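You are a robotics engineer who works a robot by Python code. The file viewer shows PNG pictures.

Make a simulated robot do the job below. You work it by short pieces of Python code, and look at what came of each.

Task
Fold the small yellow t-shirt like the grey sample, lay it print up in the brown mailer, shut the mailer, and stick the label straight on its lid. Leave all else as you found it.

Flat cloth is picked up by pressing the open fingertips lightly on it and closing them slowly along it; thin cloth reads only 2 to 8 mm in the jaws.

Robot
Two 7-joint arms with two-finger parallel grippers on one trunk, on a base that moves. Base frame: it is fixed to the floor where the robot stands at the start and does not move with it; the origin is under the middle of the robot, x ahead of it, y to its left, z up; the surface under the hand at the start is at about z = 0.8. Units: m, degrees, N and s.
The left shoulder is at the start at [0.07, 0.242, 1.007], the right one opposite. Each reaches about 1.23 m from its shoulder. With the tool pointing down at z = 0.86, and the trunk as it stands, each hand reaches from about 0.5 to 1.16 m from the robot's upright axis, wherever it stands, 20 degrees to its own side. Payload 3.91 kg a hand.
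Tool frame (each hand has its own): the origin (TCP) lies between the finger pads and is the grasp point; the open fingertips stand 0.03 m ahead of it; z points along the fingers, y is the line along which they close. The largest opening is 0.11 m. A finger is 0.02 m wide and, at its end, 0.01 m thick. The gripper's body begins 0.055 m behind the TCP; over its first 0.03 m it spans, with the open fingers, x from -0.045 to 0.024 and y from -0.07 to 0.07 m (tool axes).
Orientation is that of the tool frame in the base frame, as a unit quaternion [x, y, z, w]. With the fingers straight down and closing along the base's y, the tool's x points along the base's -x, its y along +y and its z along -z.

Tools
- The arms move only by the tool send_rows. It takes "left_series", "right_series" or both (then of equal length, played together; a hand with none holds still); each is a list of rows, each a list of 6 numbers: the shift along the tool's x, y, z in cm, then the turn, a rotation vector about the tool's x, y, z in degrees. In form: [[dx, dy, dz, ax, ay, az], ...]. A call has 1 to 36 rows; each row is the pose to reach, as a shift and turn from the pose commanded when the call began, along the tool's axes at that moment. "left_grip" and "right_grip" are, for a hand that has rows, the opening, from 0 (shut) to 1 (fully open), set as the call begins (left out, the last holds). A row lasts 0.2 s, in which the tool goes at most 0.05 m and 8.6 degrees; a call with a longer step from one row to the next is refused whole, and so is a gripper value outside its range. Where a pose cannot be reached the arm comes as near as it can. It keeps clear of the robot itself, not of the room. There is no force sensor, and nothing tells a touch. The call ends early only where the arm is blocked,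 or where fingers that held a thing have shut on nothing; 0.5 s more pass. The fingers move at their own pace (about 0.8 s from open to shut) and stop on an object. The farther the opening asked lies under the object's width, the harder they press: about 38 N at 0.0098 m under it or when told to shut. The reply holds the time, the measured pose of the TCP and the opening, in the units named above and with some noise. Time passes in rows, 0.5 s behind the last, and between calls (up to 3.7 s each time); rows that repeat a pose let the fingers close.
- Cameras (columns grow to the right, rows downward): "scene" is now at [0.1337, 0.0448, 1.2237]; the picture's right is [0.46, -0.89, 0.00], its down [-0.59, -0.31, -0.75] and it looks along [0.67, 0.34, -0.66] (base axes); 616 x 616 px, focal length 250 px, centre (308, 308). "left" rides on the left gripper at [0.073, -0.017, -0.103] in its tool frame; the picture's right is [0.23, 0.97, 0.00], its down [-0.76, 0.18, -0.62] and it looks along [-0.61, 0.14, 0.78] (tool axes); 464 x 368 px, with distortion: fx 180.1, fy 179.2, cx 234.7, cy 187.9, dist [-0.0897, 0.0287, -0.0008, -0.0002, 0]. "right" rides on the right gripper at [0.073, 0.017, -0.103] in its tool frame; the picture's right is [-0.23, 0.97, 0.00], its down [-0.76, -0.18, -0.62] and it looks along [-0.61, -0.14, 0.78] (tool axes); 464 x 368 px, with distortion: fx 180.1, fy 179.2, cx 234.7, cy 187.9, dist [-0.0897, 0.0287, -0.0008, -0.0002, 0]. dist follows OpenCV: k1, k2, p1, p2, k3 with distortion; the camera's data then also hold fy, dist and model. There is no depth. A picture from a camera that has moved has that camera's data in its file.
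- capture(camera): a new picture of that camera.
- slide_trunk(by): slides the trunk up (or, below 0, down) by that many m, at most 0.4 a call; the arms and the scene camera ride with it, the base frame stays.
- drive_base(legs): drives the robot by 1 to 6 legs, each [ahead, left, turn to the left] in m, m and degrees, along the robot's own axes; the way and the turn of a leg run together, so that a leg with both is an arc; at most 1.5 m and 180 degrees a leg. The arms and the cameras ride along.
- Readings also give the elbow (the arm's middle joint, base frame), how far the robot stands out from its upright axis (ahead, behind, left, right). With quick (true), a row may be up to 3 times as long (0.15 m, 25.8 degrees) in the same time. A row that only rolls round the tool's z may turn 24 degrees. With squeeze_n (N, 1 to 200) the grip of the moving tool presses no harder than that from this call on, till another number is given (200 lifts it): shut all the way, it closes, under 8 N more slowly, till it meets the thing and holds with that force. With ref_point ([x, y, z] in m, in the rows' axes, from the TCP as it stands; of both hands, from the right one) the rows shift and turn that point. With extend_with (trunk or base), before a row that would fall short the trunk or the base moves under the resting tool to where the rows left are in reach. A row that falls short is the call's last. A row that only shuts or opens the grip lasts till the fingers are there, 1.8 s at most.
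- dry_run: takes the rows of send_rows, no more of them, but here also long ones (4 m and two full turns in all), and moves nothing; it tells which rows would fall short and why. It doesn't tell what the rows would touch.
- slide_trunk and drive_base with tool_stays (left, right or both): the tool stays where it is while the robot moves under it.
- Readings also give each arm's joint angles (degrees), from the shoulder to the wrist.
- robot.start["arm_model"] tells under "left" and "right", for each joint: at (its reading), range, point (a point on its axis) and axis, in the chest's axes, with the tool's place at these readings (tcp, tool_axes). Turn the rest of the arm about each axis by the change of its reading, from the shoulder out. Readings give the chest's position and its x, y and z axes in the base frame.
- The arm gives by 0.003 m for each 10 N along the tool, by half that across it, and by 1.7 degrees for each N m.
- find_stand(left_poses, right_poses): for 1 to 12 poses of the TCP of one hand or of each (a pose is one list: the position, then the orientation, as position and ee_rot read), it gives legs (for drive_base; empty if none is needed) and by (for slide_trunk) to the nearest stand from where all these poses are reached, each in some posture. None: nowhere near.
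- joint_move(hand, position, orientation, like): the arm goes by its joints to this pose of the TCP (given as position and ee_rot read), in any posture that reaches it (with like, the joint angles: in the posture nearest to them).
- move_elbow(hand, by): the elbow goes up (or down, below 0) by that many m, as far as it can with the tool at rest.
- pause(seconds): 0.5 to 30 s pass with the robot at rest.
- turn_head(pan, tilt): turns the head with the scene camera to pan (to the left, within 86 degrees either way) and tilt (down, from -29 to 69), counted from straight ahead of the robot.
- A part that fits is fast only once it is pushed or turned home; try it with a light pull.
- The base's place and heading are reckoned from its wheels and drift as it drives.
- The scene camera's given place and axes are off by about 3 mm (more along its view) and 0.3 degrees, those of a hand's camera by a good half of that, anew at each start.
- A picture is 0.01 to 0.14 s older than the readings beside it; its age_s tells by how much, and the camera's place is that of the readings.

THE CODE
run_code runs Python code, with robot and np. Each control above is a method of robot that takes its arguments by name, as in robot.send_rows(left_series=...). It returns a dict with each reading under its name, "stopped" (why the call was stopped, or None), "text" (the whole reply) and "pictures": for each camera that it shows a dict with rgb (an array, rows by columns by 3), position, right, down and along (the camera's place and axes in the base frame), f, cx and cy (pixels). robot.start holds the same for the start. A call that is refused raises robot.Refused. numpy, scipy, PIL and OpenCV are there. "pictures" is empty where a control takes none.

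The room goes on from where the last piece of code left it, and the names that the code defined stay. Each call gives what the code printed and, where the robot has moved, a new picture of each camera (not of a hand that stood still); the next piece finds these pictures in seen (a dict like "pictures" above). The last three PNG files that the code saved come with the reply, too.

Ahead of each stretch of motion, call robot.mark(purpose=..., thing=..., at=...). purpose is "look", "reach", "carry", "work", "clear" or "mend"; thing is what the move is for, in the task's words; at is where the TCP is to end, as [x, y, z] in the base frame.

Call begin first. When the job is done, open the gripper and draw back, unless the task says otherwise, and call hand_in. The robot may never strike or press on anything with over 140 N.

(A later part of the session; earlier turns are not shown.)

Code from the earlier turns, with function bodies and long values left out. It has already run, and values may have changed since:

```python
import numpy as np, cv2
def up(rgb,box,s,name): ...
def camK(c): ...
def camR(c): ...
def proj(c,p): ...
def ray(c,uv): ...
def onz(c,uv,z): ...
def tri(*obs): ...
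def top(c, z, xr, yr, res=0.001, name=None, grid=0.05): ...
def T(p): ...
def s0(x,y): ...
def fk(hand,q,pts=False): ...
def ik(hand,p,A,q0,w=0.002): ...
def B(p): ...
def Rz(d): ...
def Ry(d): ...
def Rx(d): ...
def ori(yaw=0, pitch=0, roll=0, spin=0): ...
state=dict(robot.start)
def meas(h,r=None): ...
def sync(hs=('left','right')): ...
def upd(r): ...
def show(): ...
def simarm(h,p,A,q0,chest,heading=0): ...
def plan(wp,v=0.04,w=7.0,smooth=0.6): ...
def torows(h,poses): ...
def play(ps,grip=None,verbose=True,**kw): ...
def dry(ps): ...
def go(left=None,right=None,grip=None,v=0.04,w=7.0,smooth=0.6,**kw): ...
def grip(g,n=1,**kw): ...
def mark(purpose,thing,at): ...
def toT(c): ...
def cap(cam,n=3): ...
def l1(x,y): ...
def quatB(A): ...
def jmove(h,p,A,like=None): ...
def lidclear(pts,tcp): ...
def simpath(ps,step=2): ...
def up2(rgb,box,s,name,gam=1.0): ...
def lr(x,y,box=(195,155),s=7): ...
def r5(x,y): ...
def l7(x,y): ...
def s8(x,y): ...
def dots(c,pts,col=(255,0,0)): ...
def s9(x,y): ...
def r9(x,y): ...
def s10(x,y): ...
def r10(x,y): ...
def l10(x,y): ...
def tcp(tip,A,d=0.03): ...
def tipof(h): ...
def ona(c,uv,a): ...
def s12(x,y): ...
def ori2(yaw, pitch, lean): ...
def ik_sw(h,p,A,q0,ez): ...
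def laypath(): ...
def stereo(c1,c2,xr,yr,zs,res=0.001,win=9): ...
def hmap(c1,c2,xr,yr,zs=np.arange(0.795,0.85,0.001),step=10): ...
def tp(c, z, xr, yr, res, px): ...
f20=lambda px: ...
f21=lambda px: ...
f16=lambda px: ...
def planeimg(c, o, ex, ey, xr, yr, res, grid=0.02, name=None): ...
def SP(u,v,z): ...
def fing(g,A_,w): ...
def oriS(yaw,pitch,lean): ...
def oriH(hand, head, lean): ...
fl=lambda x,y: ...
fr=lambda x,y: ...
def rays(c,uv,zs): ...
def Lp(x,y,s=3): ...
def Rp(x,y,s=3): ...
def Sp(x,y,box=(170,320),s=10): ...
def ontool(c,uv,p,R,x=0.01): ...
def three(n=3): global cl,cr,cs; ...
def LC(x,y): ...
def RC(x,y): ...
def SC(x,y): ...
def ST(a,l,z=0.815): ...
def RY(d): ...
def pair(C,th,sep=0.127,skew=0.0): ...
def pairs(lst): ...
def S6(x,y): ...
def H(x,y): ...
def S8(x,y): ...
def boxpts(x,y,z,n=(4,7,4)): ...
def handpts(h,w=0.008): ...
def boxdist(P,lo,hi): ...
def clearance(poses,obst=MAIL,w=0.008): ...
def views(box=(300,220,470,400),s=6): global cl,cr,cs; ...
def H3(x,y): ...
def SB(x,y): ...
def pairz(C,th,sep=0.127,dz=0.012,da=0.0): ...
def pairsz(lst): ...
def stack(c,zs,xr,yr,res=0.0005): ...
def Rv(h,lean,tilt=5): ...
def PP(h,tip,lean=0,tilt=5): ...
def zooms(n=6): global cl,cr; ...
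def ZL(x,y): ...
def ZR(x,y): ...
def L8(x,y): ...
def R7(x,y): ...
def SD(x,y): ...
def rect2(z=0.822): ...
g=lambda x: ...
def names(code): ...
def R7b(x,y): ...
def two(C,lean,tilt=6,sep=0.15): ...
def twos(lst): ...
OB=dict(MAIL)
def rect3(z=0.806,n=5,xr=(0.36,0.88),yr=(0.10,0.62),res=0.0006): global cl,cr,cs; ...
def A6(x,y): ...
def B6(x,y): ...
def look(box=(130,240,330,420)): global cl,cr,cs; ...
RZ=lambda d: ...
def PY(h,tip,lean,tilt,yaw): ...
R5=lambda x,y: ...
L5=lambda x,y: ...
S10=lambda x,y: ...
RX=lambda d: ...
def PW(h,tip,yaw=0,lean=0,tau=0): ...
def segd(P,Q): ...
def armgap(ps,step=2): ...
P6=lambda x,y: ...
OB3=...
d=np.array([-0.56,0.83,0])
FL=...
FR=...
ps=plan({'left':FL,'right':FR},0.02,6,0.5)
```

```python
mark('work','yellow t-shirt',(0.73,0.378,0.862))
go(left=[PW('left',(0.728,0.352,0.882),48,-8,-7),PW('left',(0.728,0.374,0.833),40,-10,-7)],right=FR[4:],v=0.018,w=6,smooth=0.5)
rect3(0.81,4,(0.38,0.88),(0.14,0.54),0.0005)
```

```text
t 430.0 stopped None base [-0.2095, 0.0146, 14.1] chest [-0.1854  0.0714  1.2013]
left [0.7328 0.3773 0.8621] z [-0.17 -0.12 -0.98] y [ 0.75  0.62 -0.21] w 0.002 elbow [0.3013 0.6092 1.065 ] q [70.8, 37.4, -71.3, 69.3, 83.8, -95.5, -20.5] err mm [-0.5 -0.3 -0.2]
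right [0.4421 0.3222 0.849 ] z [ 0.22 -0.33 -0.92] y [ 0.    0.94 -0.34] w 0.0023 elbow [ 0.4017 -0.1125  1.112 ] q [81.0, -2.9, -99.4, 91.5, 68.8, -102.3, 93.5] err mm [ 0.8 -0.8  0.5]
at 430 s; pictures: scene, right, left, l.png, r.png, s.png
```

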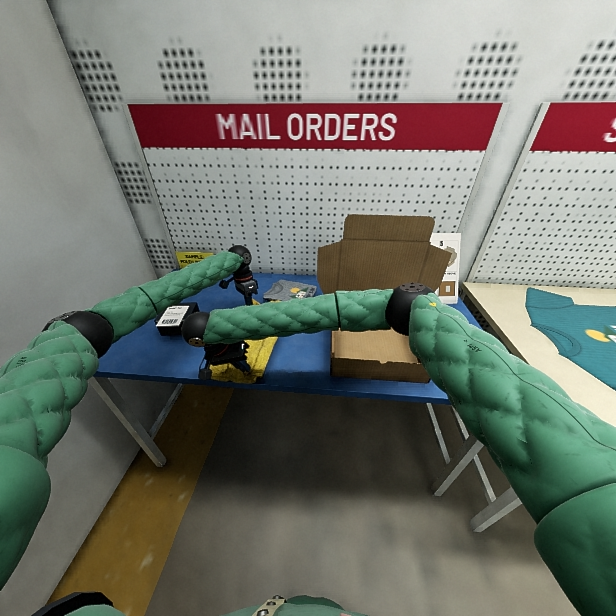

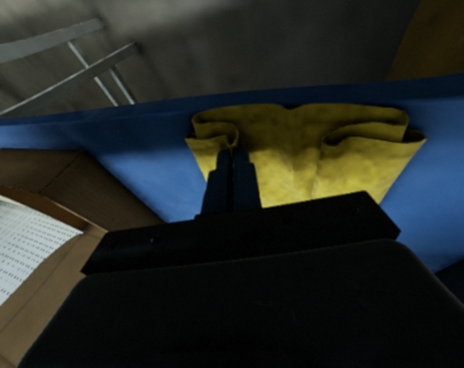

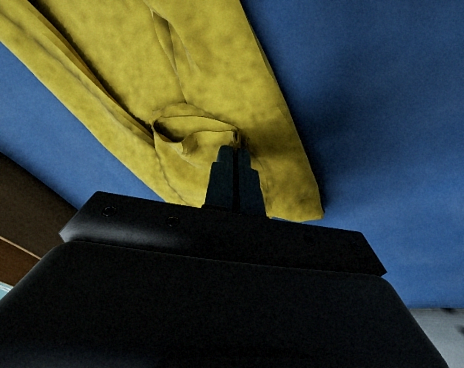

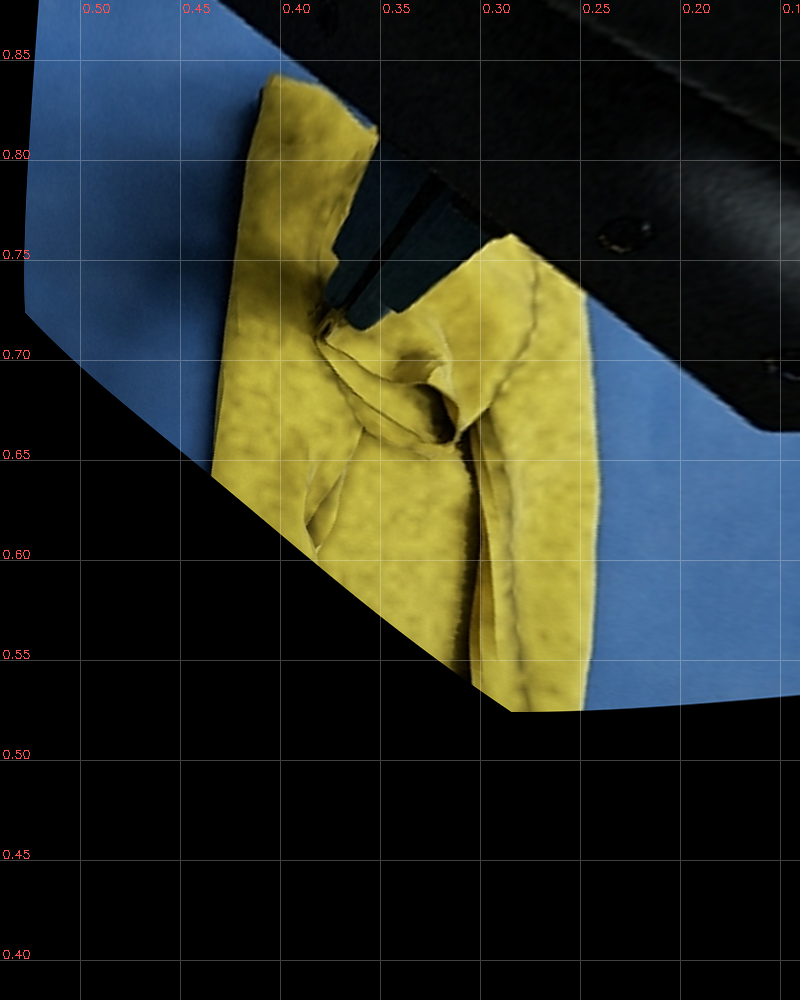

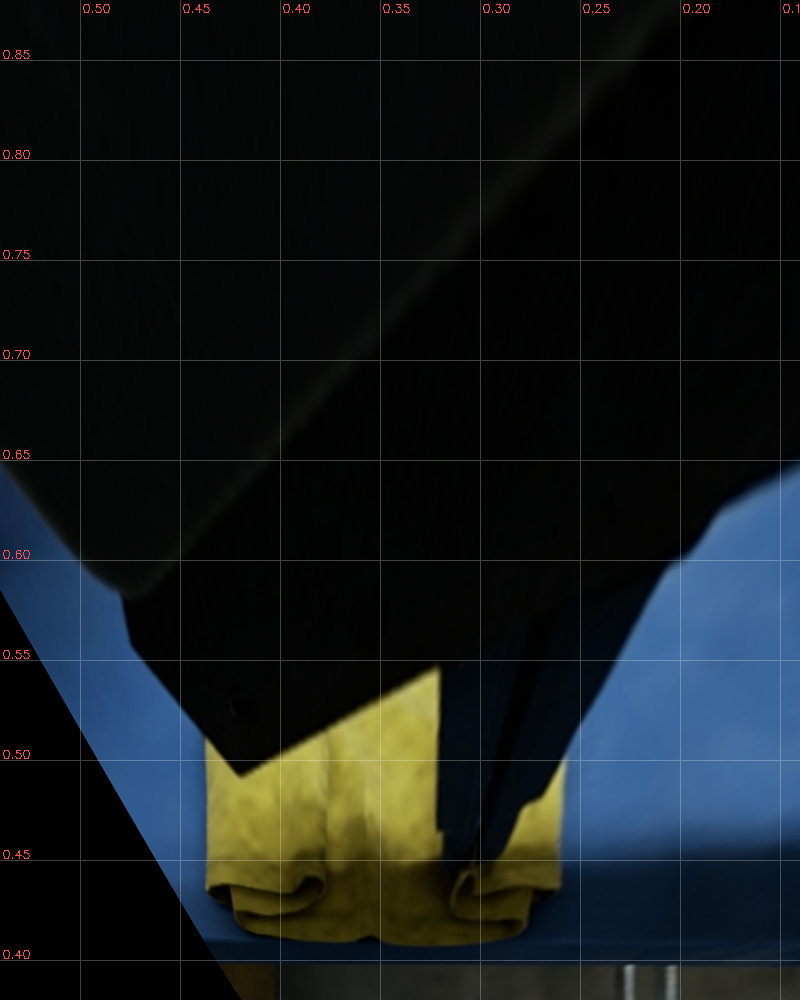

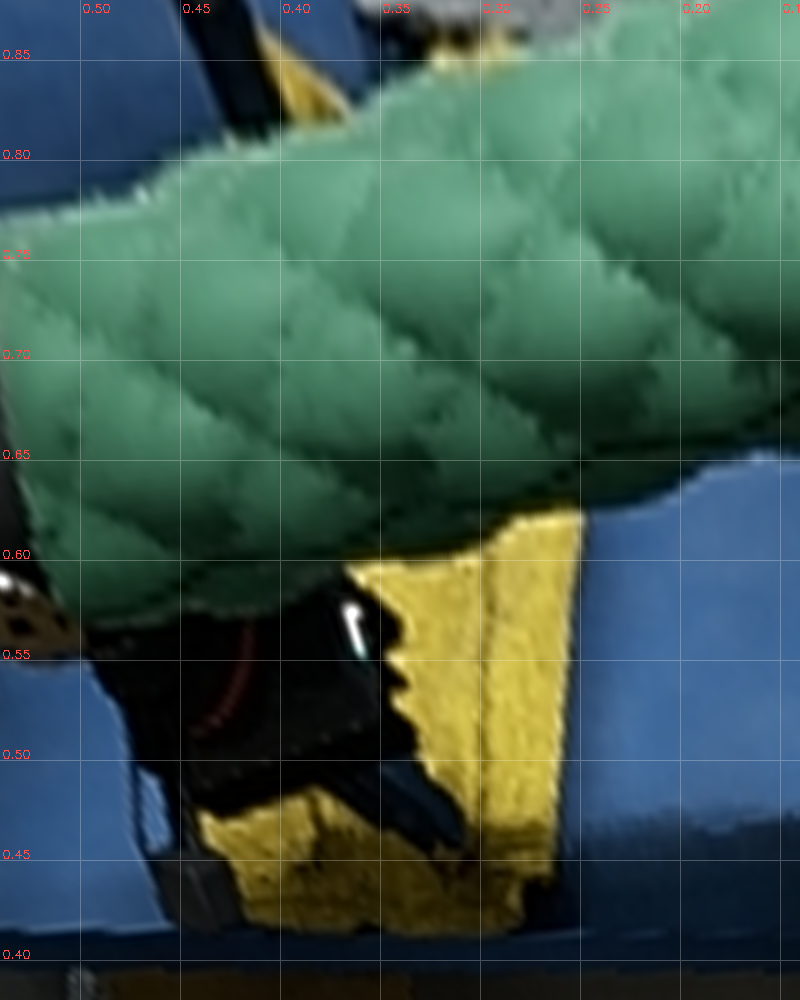

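```python
mark('work','yellow t-shirt',(0.727,0.412,0.86))
go(left=[PW('left',(0.724,0.392,0.836),42,-10,-8),PW('left',(0.720,0.408,0.83),44,-10,-9)],right=[PW('right',(0.446,0.328,0.821),-90,12,-21),PW('right',(0.444,0.34,0.817),-90,11,-22)],v=0.007,w=6,smooth=0.4)
rect3(0.81,4,(0.38,0.88),(0.14,0.54),0.0005)
```

```text
t 431.8 stopped None base [-0.2095, 0.0145, 14.0] chest [-0.1857  0.072   1.2025]
left [0.7251 0.4113 0.8581] z [-0.17 -0.15 -0.97] y [ 0.71  0.67 -0.23] w 0.002 elbow [0.2848 0.6298 1.062 ] q [69.5, 40.0, -70.0, 69.7, 85.1, -94.8, -19.3] err mm [-0.1 -1.3 -1.1]
right [0.4386 0.3499 0.8447] z [ 0.2  -0.36 -0.91] y [ 0.    0.93 -0.37] w 0.0023 elbow [ 0.3988 -0.0747  1.133 ] q [83.2, -7.0, -102.4, 87.0, 73.7, -100.5, 93.4] err mm [ 0.3 -1.1  0.4]
at 432 s; pictures: scene, right, left, l.png, r.png, s.png
```

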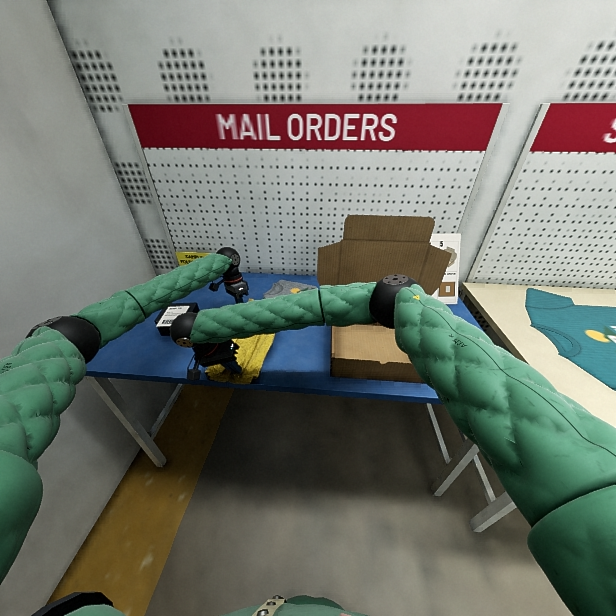

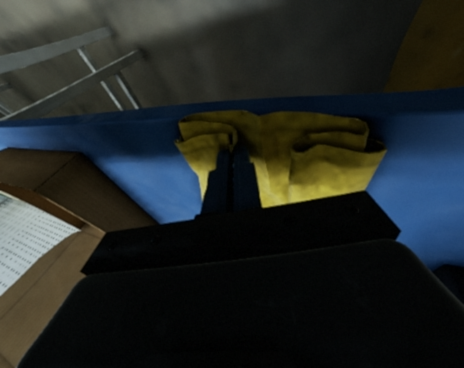

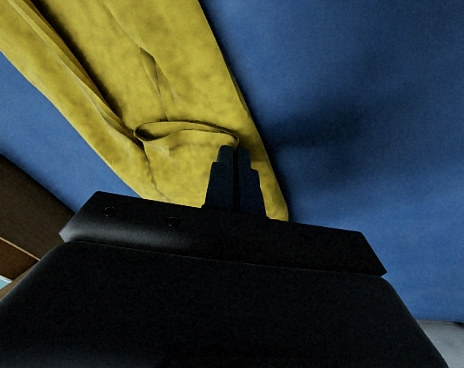

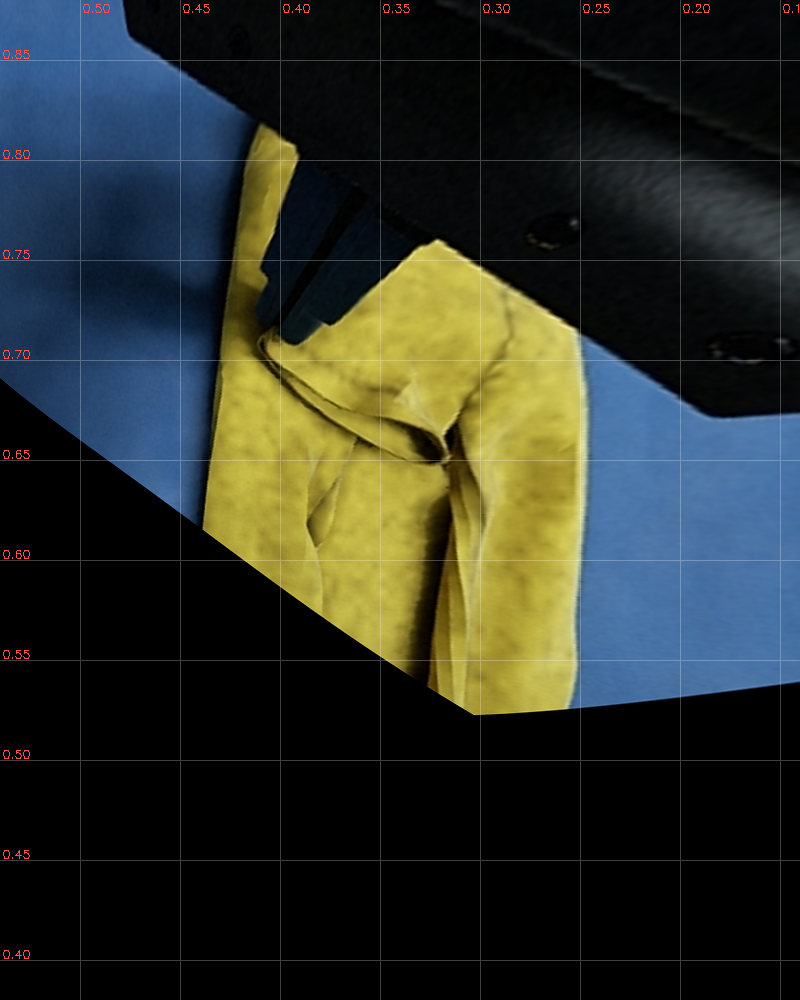

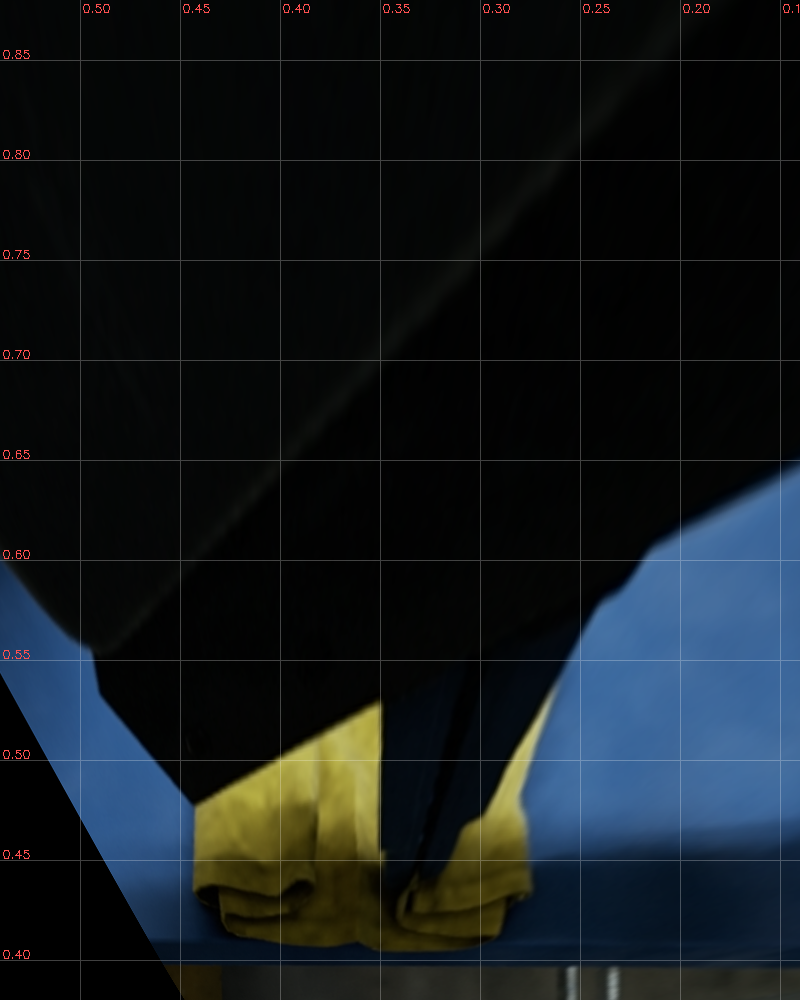

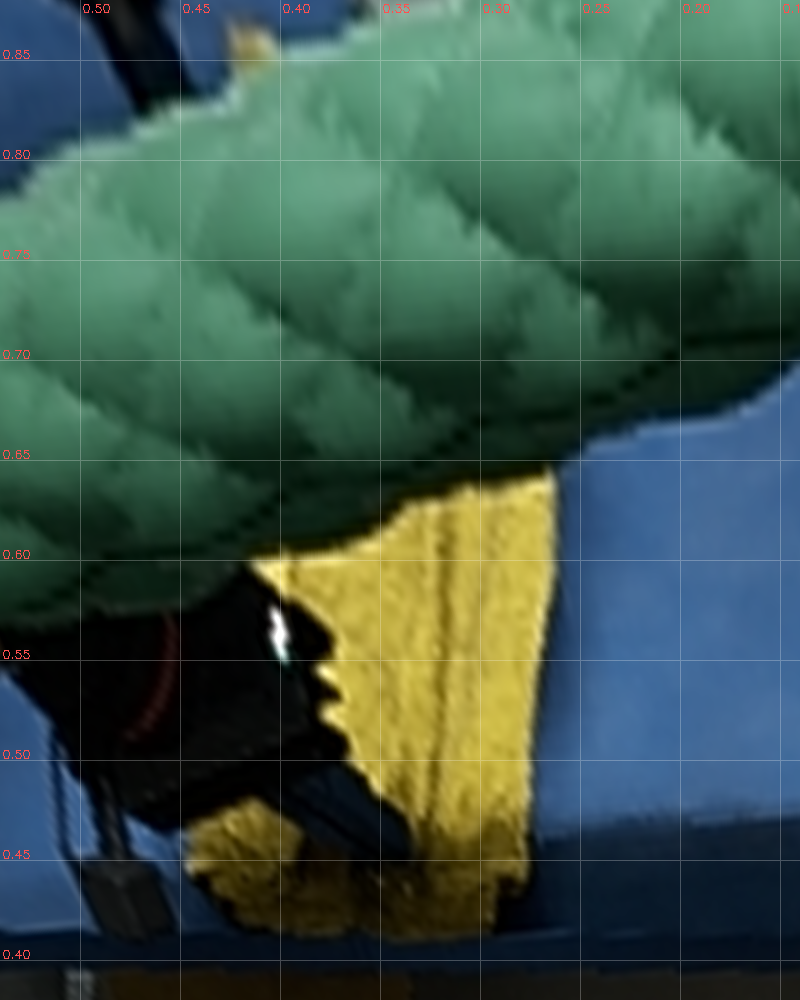

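```python
mark('work','yellow t-shirt',(0.732,0.405,0.85))
go(left=[PW('left',(0.727,0.402,0.821),44,-10,-9)],right=[PW('right',(0.444,0.342,0.814),-90,11,-22)],v=0.006,smooth=0.3,verbose=False)
mark('clear','yellow t-shirt',(0.62,0.34,0.92))
go(left=[PW('left',(0.729,0.404,0.822),44,-10,-9)],right=[PW('right',(0.444,0.346,0.815),-90,11,-22)],grip={'left':0.24,'right':0.24},v=0.001,smooth=0,verbose=False)
ps=plan({'left':[PW('left',(0.742,0.415,0.86),46,-8,-7),PW('left',(0.72,0.41,0.90),60,0,-3),PW('left',(0.67,0.38,0.91),75,0,0),PW('left',(0.615,0.345,0.89),90,0,0)],
 'right':[PW('right',(0.444,0.365,0.845),-90,11,-18),PW('right',(0.46,0.32,0.90),-80,11,-5),PW('right',(0.55,0.20,0.95),-45,11,0),PW('right',(0.64,0.17,0.96),-10,11,5)]},0.035,8,0.5)
clearance(ps,obst=OB); armgap(ps); r=dry(ps); print(r['text'][:100])
```

```text
left {'lid': (0.169, 'body'), 'front': (0.267, 'body'), 'lwall': (0.237, 'body'), 'rwall': (0.514, 'body'), 'disp': (0.093, 'cam')}
right {'lid': (0.036, 'body'), 'front': (0.169, 'fingers'), 'lwall': (0.126, 'fingers'), 'rwall': (0.344, 'cam'), 'disp': (0.147, 'body')}
gap [0.165, 0.199, 0.235, 0.212, 0.205, 0.185, 0.178, 0.179]
{'left': array([ 67.,  47., -69.,  97.,  76., -96.,  47.]), 'right': array([ 89.,  18., -93.,  90.,  81., -79.,  -7.])}
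dry: 14 rows; every row is in reach
every row is in reach
at 435 s; pictures: scene, right, left
```

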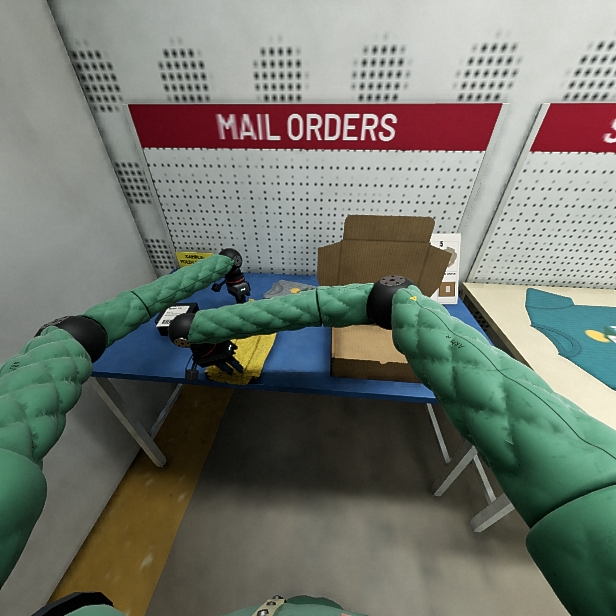

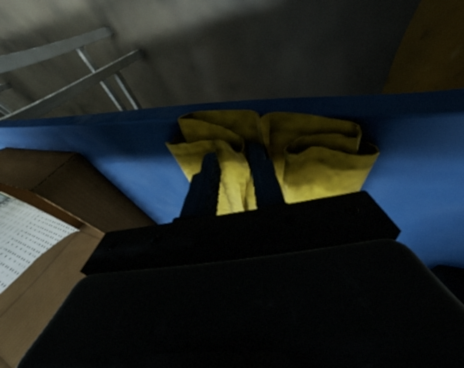

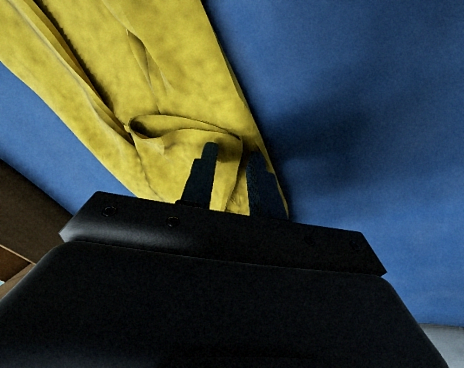

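```python
mark('reach','yellow t-shirt',(0.615,0.345,0.92))
play(ps); rect3(0.812,5,(0.38,0.90),(0.18,0.52),0.0005)
```

```text
t 437.9 stopped None base [-0.2095, 0.0145, 14.1] chest [-0.1858  0.0695  1.202 ]
left [0.6145 0.3445 0.9196] z [ 0. -0. -1.] y [ 0.  1. -0.] w 0.0261 elbow [0.2399 0.6853 1.074 ] q [68.9, 47.7, -69.8, 98.5, 76.0, -95.8, 47.4] err mm [-0.5 -0.5 -0.4]
right [0.6347 0.1664 0.9899] z [ 0.19  0.09 -0.98] y [-0.97  0.19 -0.17] w 0.0264 elbow [ 0.3943 -0.3158  1.206 ] q [90.6, 18.8, -92.6, 90.7, 81.0, -79.0, -6.5] err mm [ 0.4 -1.   0.6]
at 438 s; pictures: scene, right, left, l.png, r.png, s.png
```

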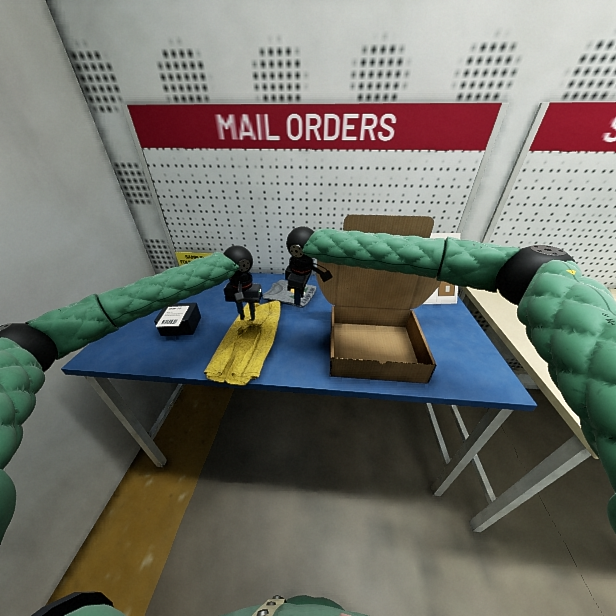

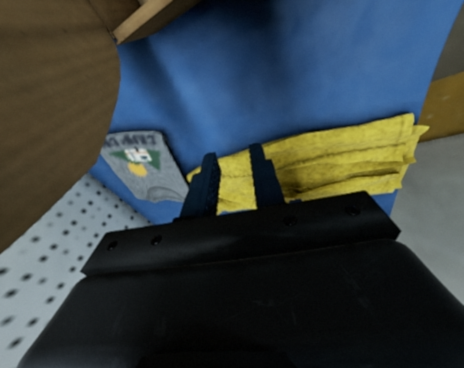

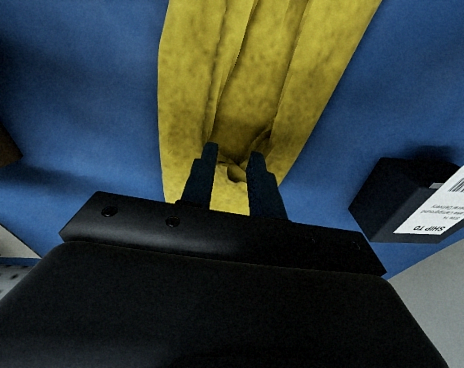

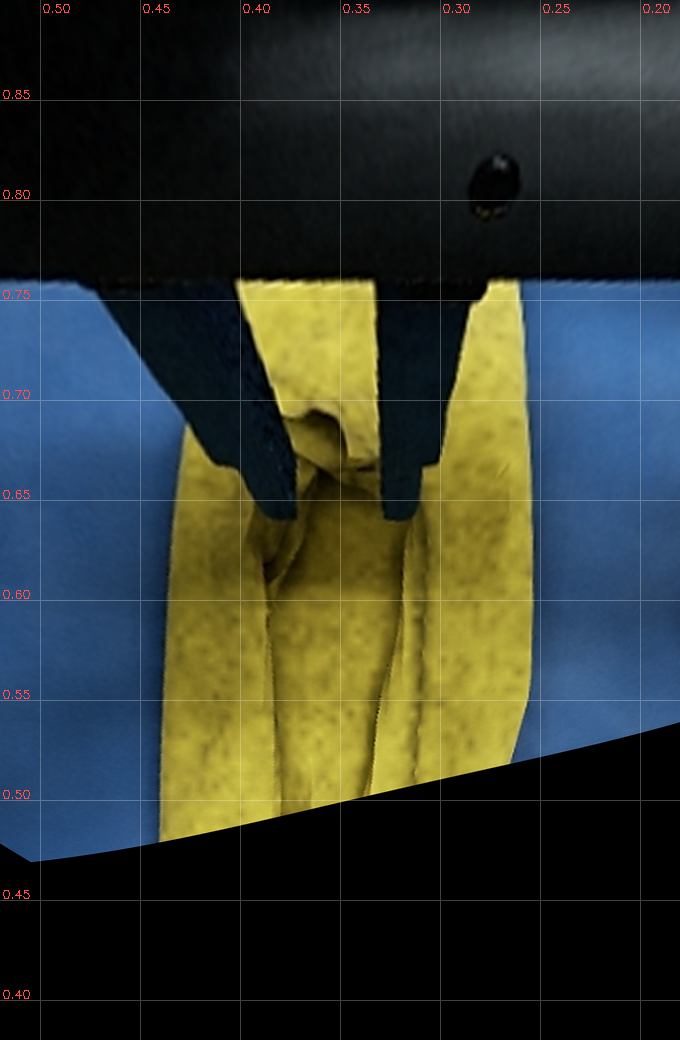

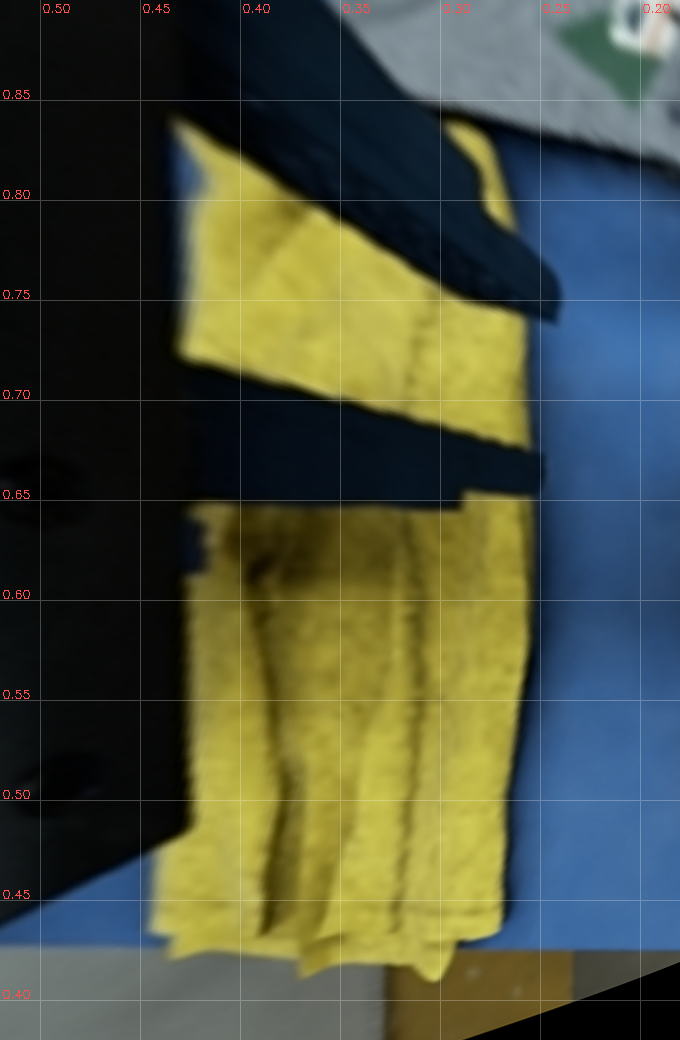

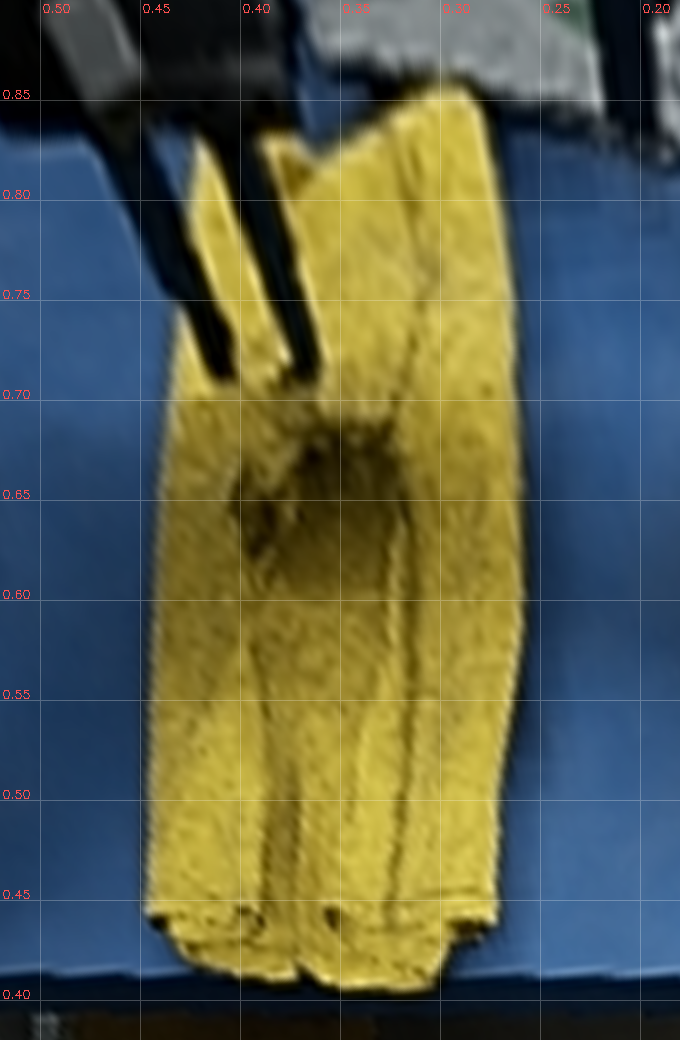

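```python
mark('reach','yellow t-shirt',(0.60,0.311,0.838))
go(left=[PW('left',(0.602,0.313,0.845),90,0,0),PW('left',(0.60,0.311,0.808),90,0,0)],grip={'left':0.31},v=0.018,smooth=0.4)
zooms()
```

```text
t 439.8 stopped None base [-0.2095, 0.0146, 14.1] chest [-0.1858  0.0693  1.202 ]
left [0.5991 0.3105 0.8375] z [ 0. -0. -1.] y [ 0.  1. -0.] w 0.034 elbow [0.2411 0.6696 1.038 ] q [64.4, 45.5, -72.5, 98.6, 71.8, -90.8, 50.0] err mm [-0.9 -0.5 -0.5]
right [0.6346 0.1663 0.9898] z [ 0.19  0.09 -0.98] y [-0.97  0.19 -0.17] w 0.0264 elbow [ 0.3946 -0.3148  1.206 ] q [90.6, 18.8, -92.7, 90.7, 80.9, -79.0, -6.4] err mm [ 0.3 -1.1  0.5]
at 440 s; pictures: scene, left, l.png, r.png
```

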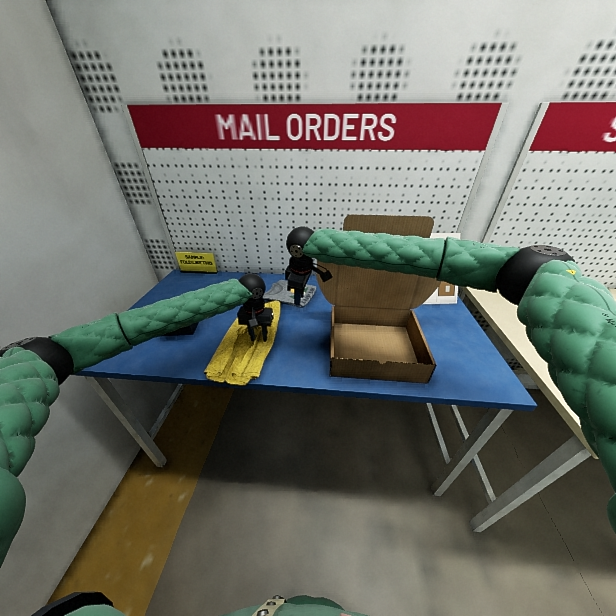

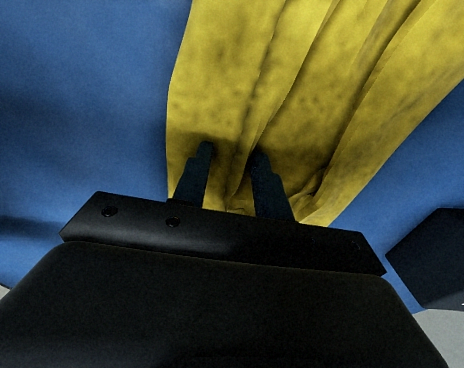

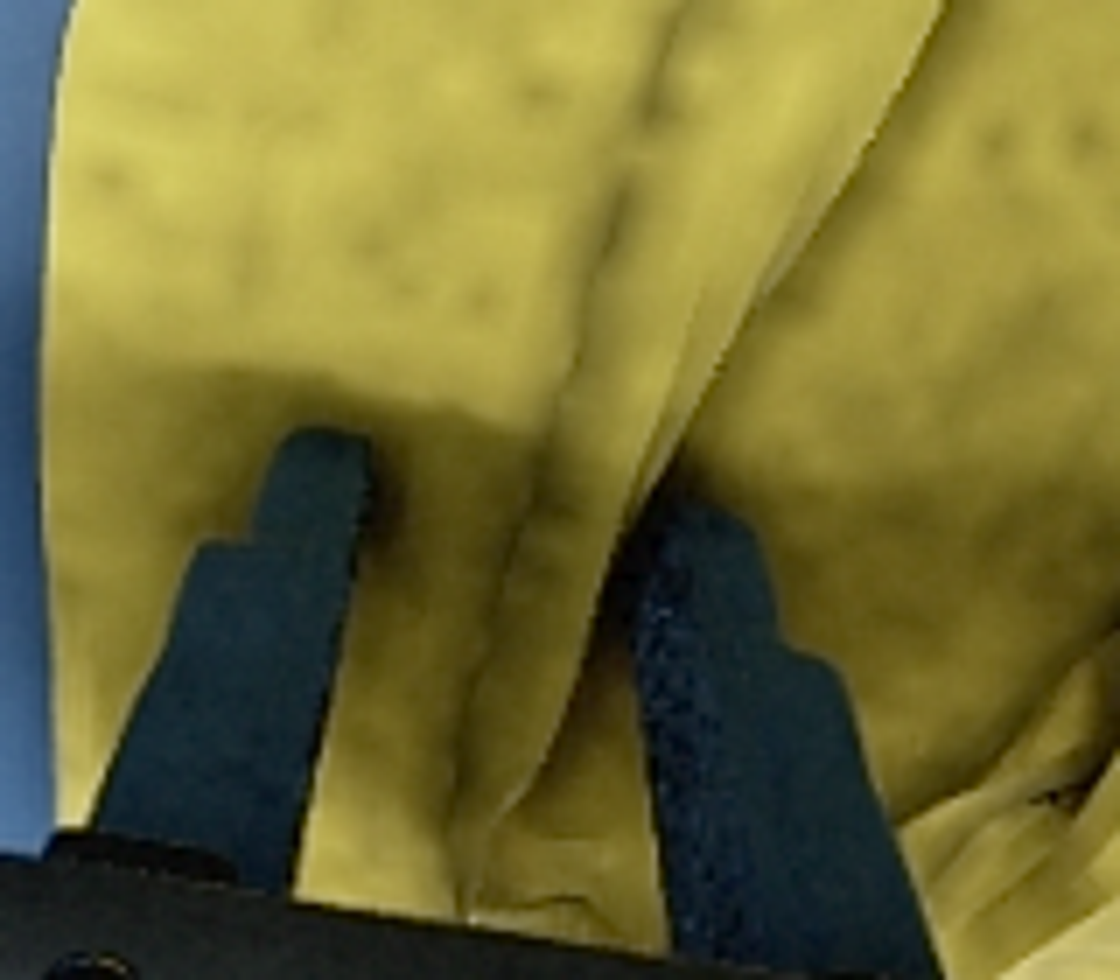

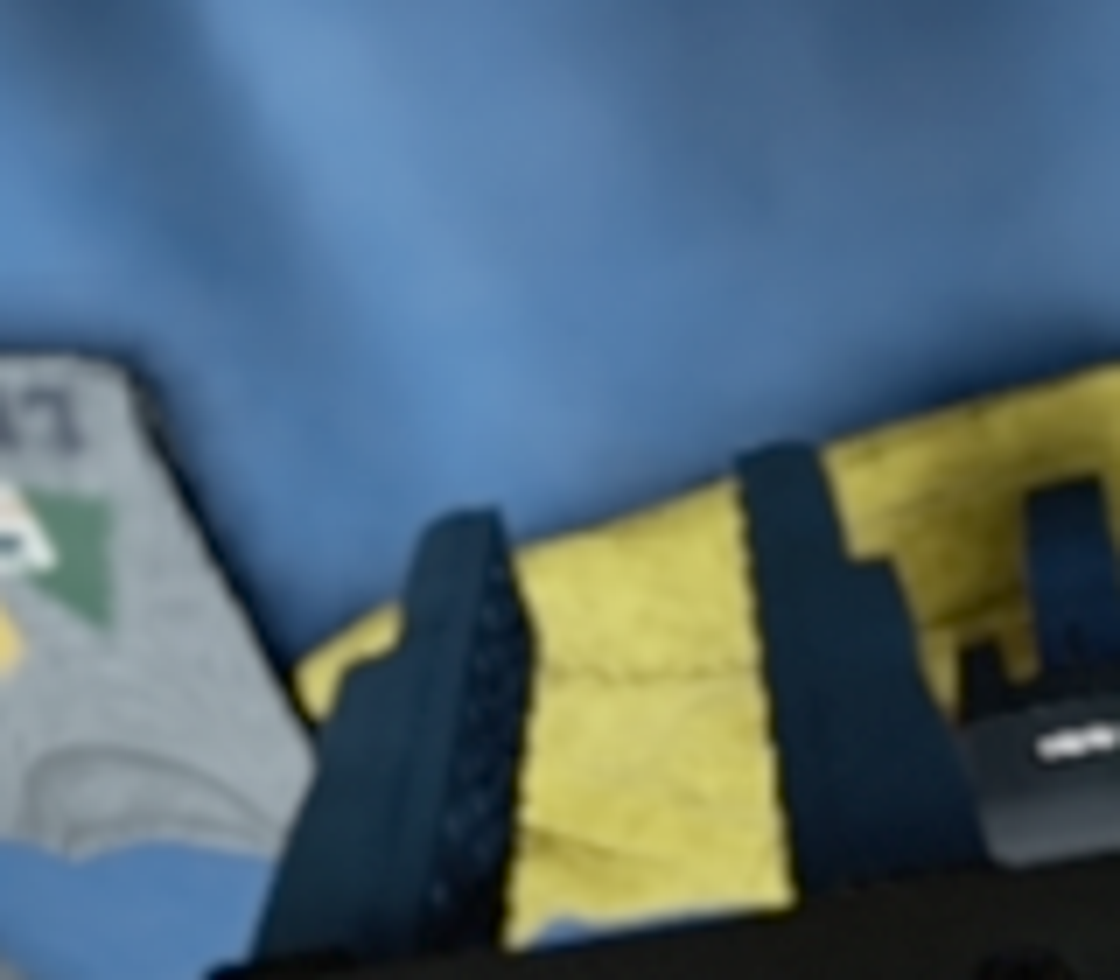

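```python
go(left=[PW('left',(0.60,0.309,0.808),90,0,0)],grip={'left':0},v=0.0004,smooth=0)
if state['left_opening']>0.001 if 'left_opening' in state else True:
    mark('work','yellow t-shirt',(0.60,0.355,0.852))
    go(left=[PW('left',(0.60,0.316,0.826),90,0,-5),PW('left',(0.60,0.348,0.824),90,0,-15)],v=0.008,w=5,smooth=0.4)
rect3(0.812,5,(0.38,0.90),(0.18,0.52),0.0005)
```

```text
t 442.6 stopped None base [-0.2095, 0.0146, 14.1] chest [-0.1858  0.0693  1.2019]
left [0.5997 0.3082 0.8378] z [ 0. -0. -1.] y [ 0.  1. -0.] w 0.0023 elbow [0.2419 0.6683 1.037 ] q [64.4, 45.3, -72.5, 98.6, 71.6, -90.9, 50.1] err mm [-0.3 -0.8 -0.2]
right [0.6346 0.1664 0.9898] z [ 0.19  0.09 -0.98] y [-0.97  0.19 -0.17] w 0.0264 elbow [ 0.3946 -0.3148  1.206 ] q [90.6, 18.8, -92.7, 90.7, 80.9, -79.0, -6.4] err mm [ 0.3 -1.   0.5]
t 444.9 stopped None base [-0.2095, 0.0145, 14.0] chest [-0.186   0.0698  1.2019]
left [0.5993 0.3548 0.8522] z [-0.   -0.26 -0.97] y [-0.    0.97 -0.26] w 0.0023 elbow [0.1945 0.71   1.033 ] q [59.8, 51.3, -65.3, 97.8, 82.7, -82.3, 41.5] err mm [-0.7 -0.9 -0.8]
right [0.6348 0.1663 0.9897] z [ 0.19  0.09 -0.98] y [-0.97  0.19 -0.17] w 0.0264 elbow [ 0.3943 -0.3158  1.206 ] q [90.6, 18.8, -92.6, 90.6, 81.0, -79.0, -6.4] err mm [ 0.5 -1.2  0.4]
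at 445 s; pictures: scene, left, l.png, r.png, s.png
```

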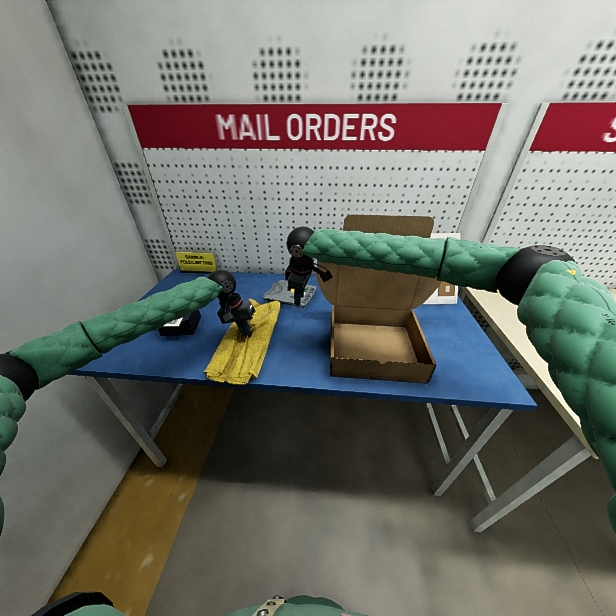

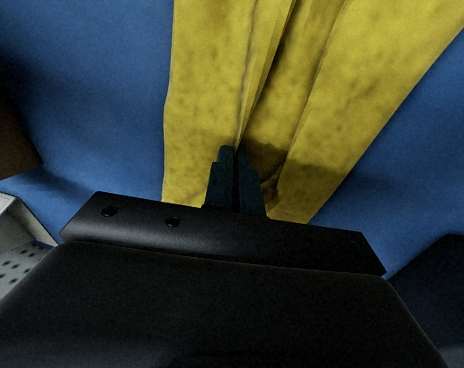

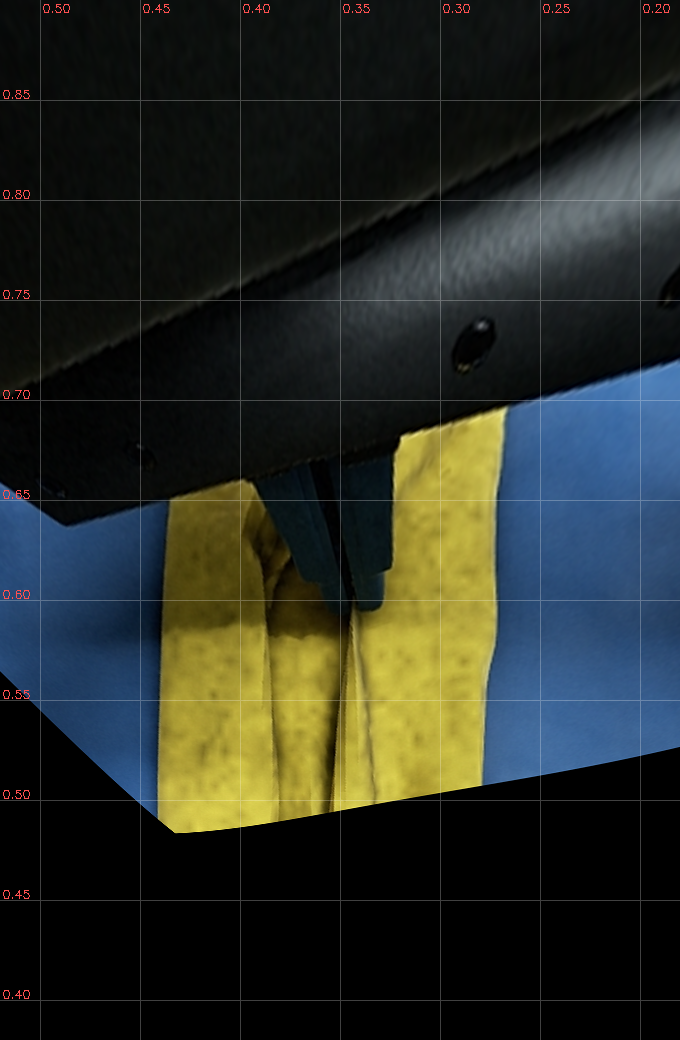

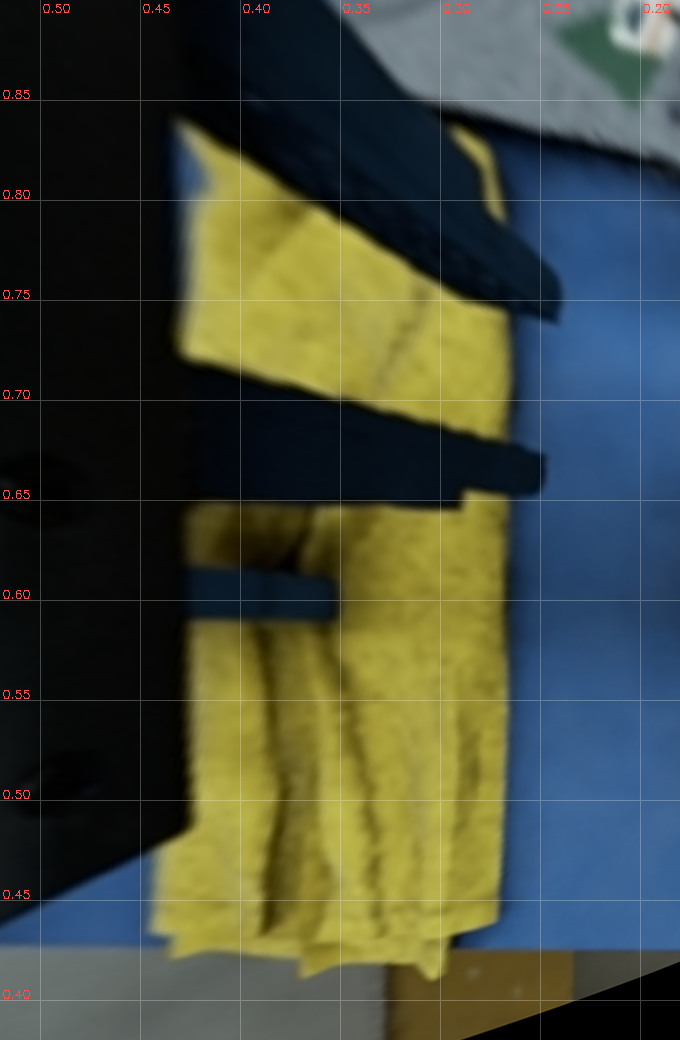

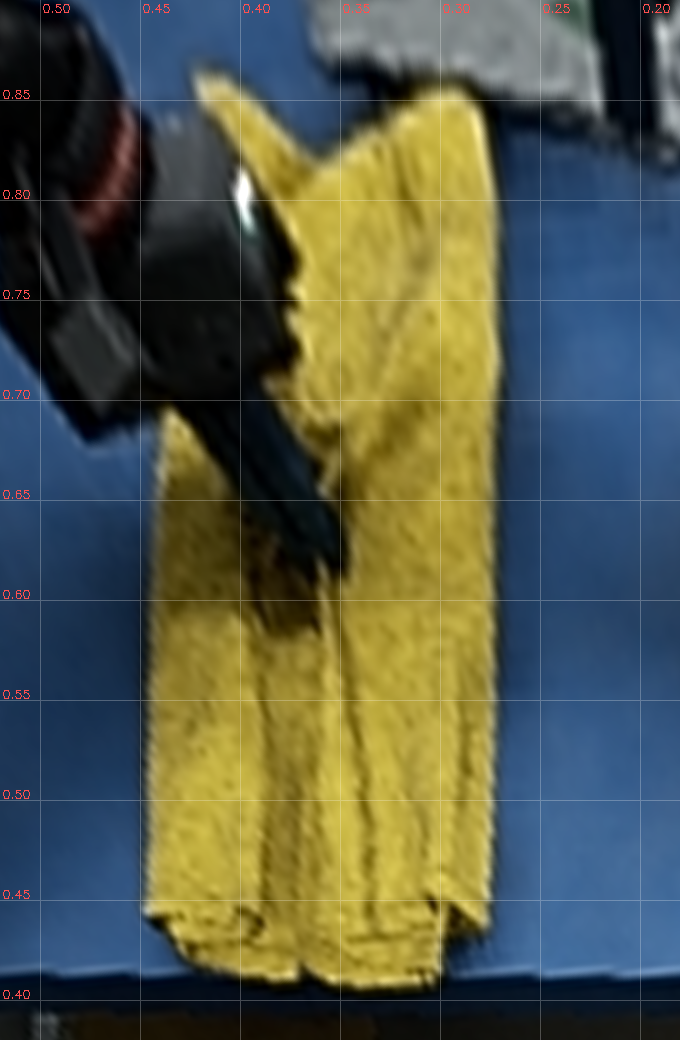

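```python
mark('work','yellow t-shirt',(0.60,0.374,0.843))
go(left=[PW('left',(0.60,0.360,0.823),90,0,-18),PW('left',(0.60,0.366,0.815),90,0,-20)],v=0.006,w=5,smooth=0.4,verbose=False)
mark('clear','yellow t-shirt',(0.66,0.42,0.93))
go(left=[PW('left',(0.60,0.370,0.816),90,0,-20)],grip={'left':0.24},v=0.001,smooth=0,verbose=False)
ps=plan({'left':[PW('left',(0.60,0.386,0.85),88,0,-17),PW('left',(0.63,0.41,0.90),70,2,-8),PW('left',(0.70,0.42,0.92),40,5,-4)]},0.03,8,0.5)
play(ps); rect3(0.812,5,(0.38,0.90),(0.18,0.52),0.0005)
```

```text
t 450.5 stopped None base [-0.2095, 0.0146, 14.1] chest [-0.1855  0.07    1.2025]
left [0.6965 0.4215 0.9495] z [ 0.08 -0.07 -0.99] y [0.76 0.64 0.02] w 0.0264 elbow [0.2421 0.6899 1.095 ] q [71.7, 48.3, -68.0, 86.8, 77.4, -90.4, -14.6] err mm [-0.9 -0.6 -0.3]
right [0.6345 0.1665 0.9898] z [ 0.19  0.09 -0.98] y [-0.97  0.19 -0.17] w 0.0264 elbow [ 0.3943 -0.3158  1.207 ] q [90.6, 18.8, -92.7, 90.8, 80.9, -79.0, -6.3] err mm [ 0.3 -0.9  0.5]
at 450 s; pictures: scene, left, l.png, r.png, s.png
```

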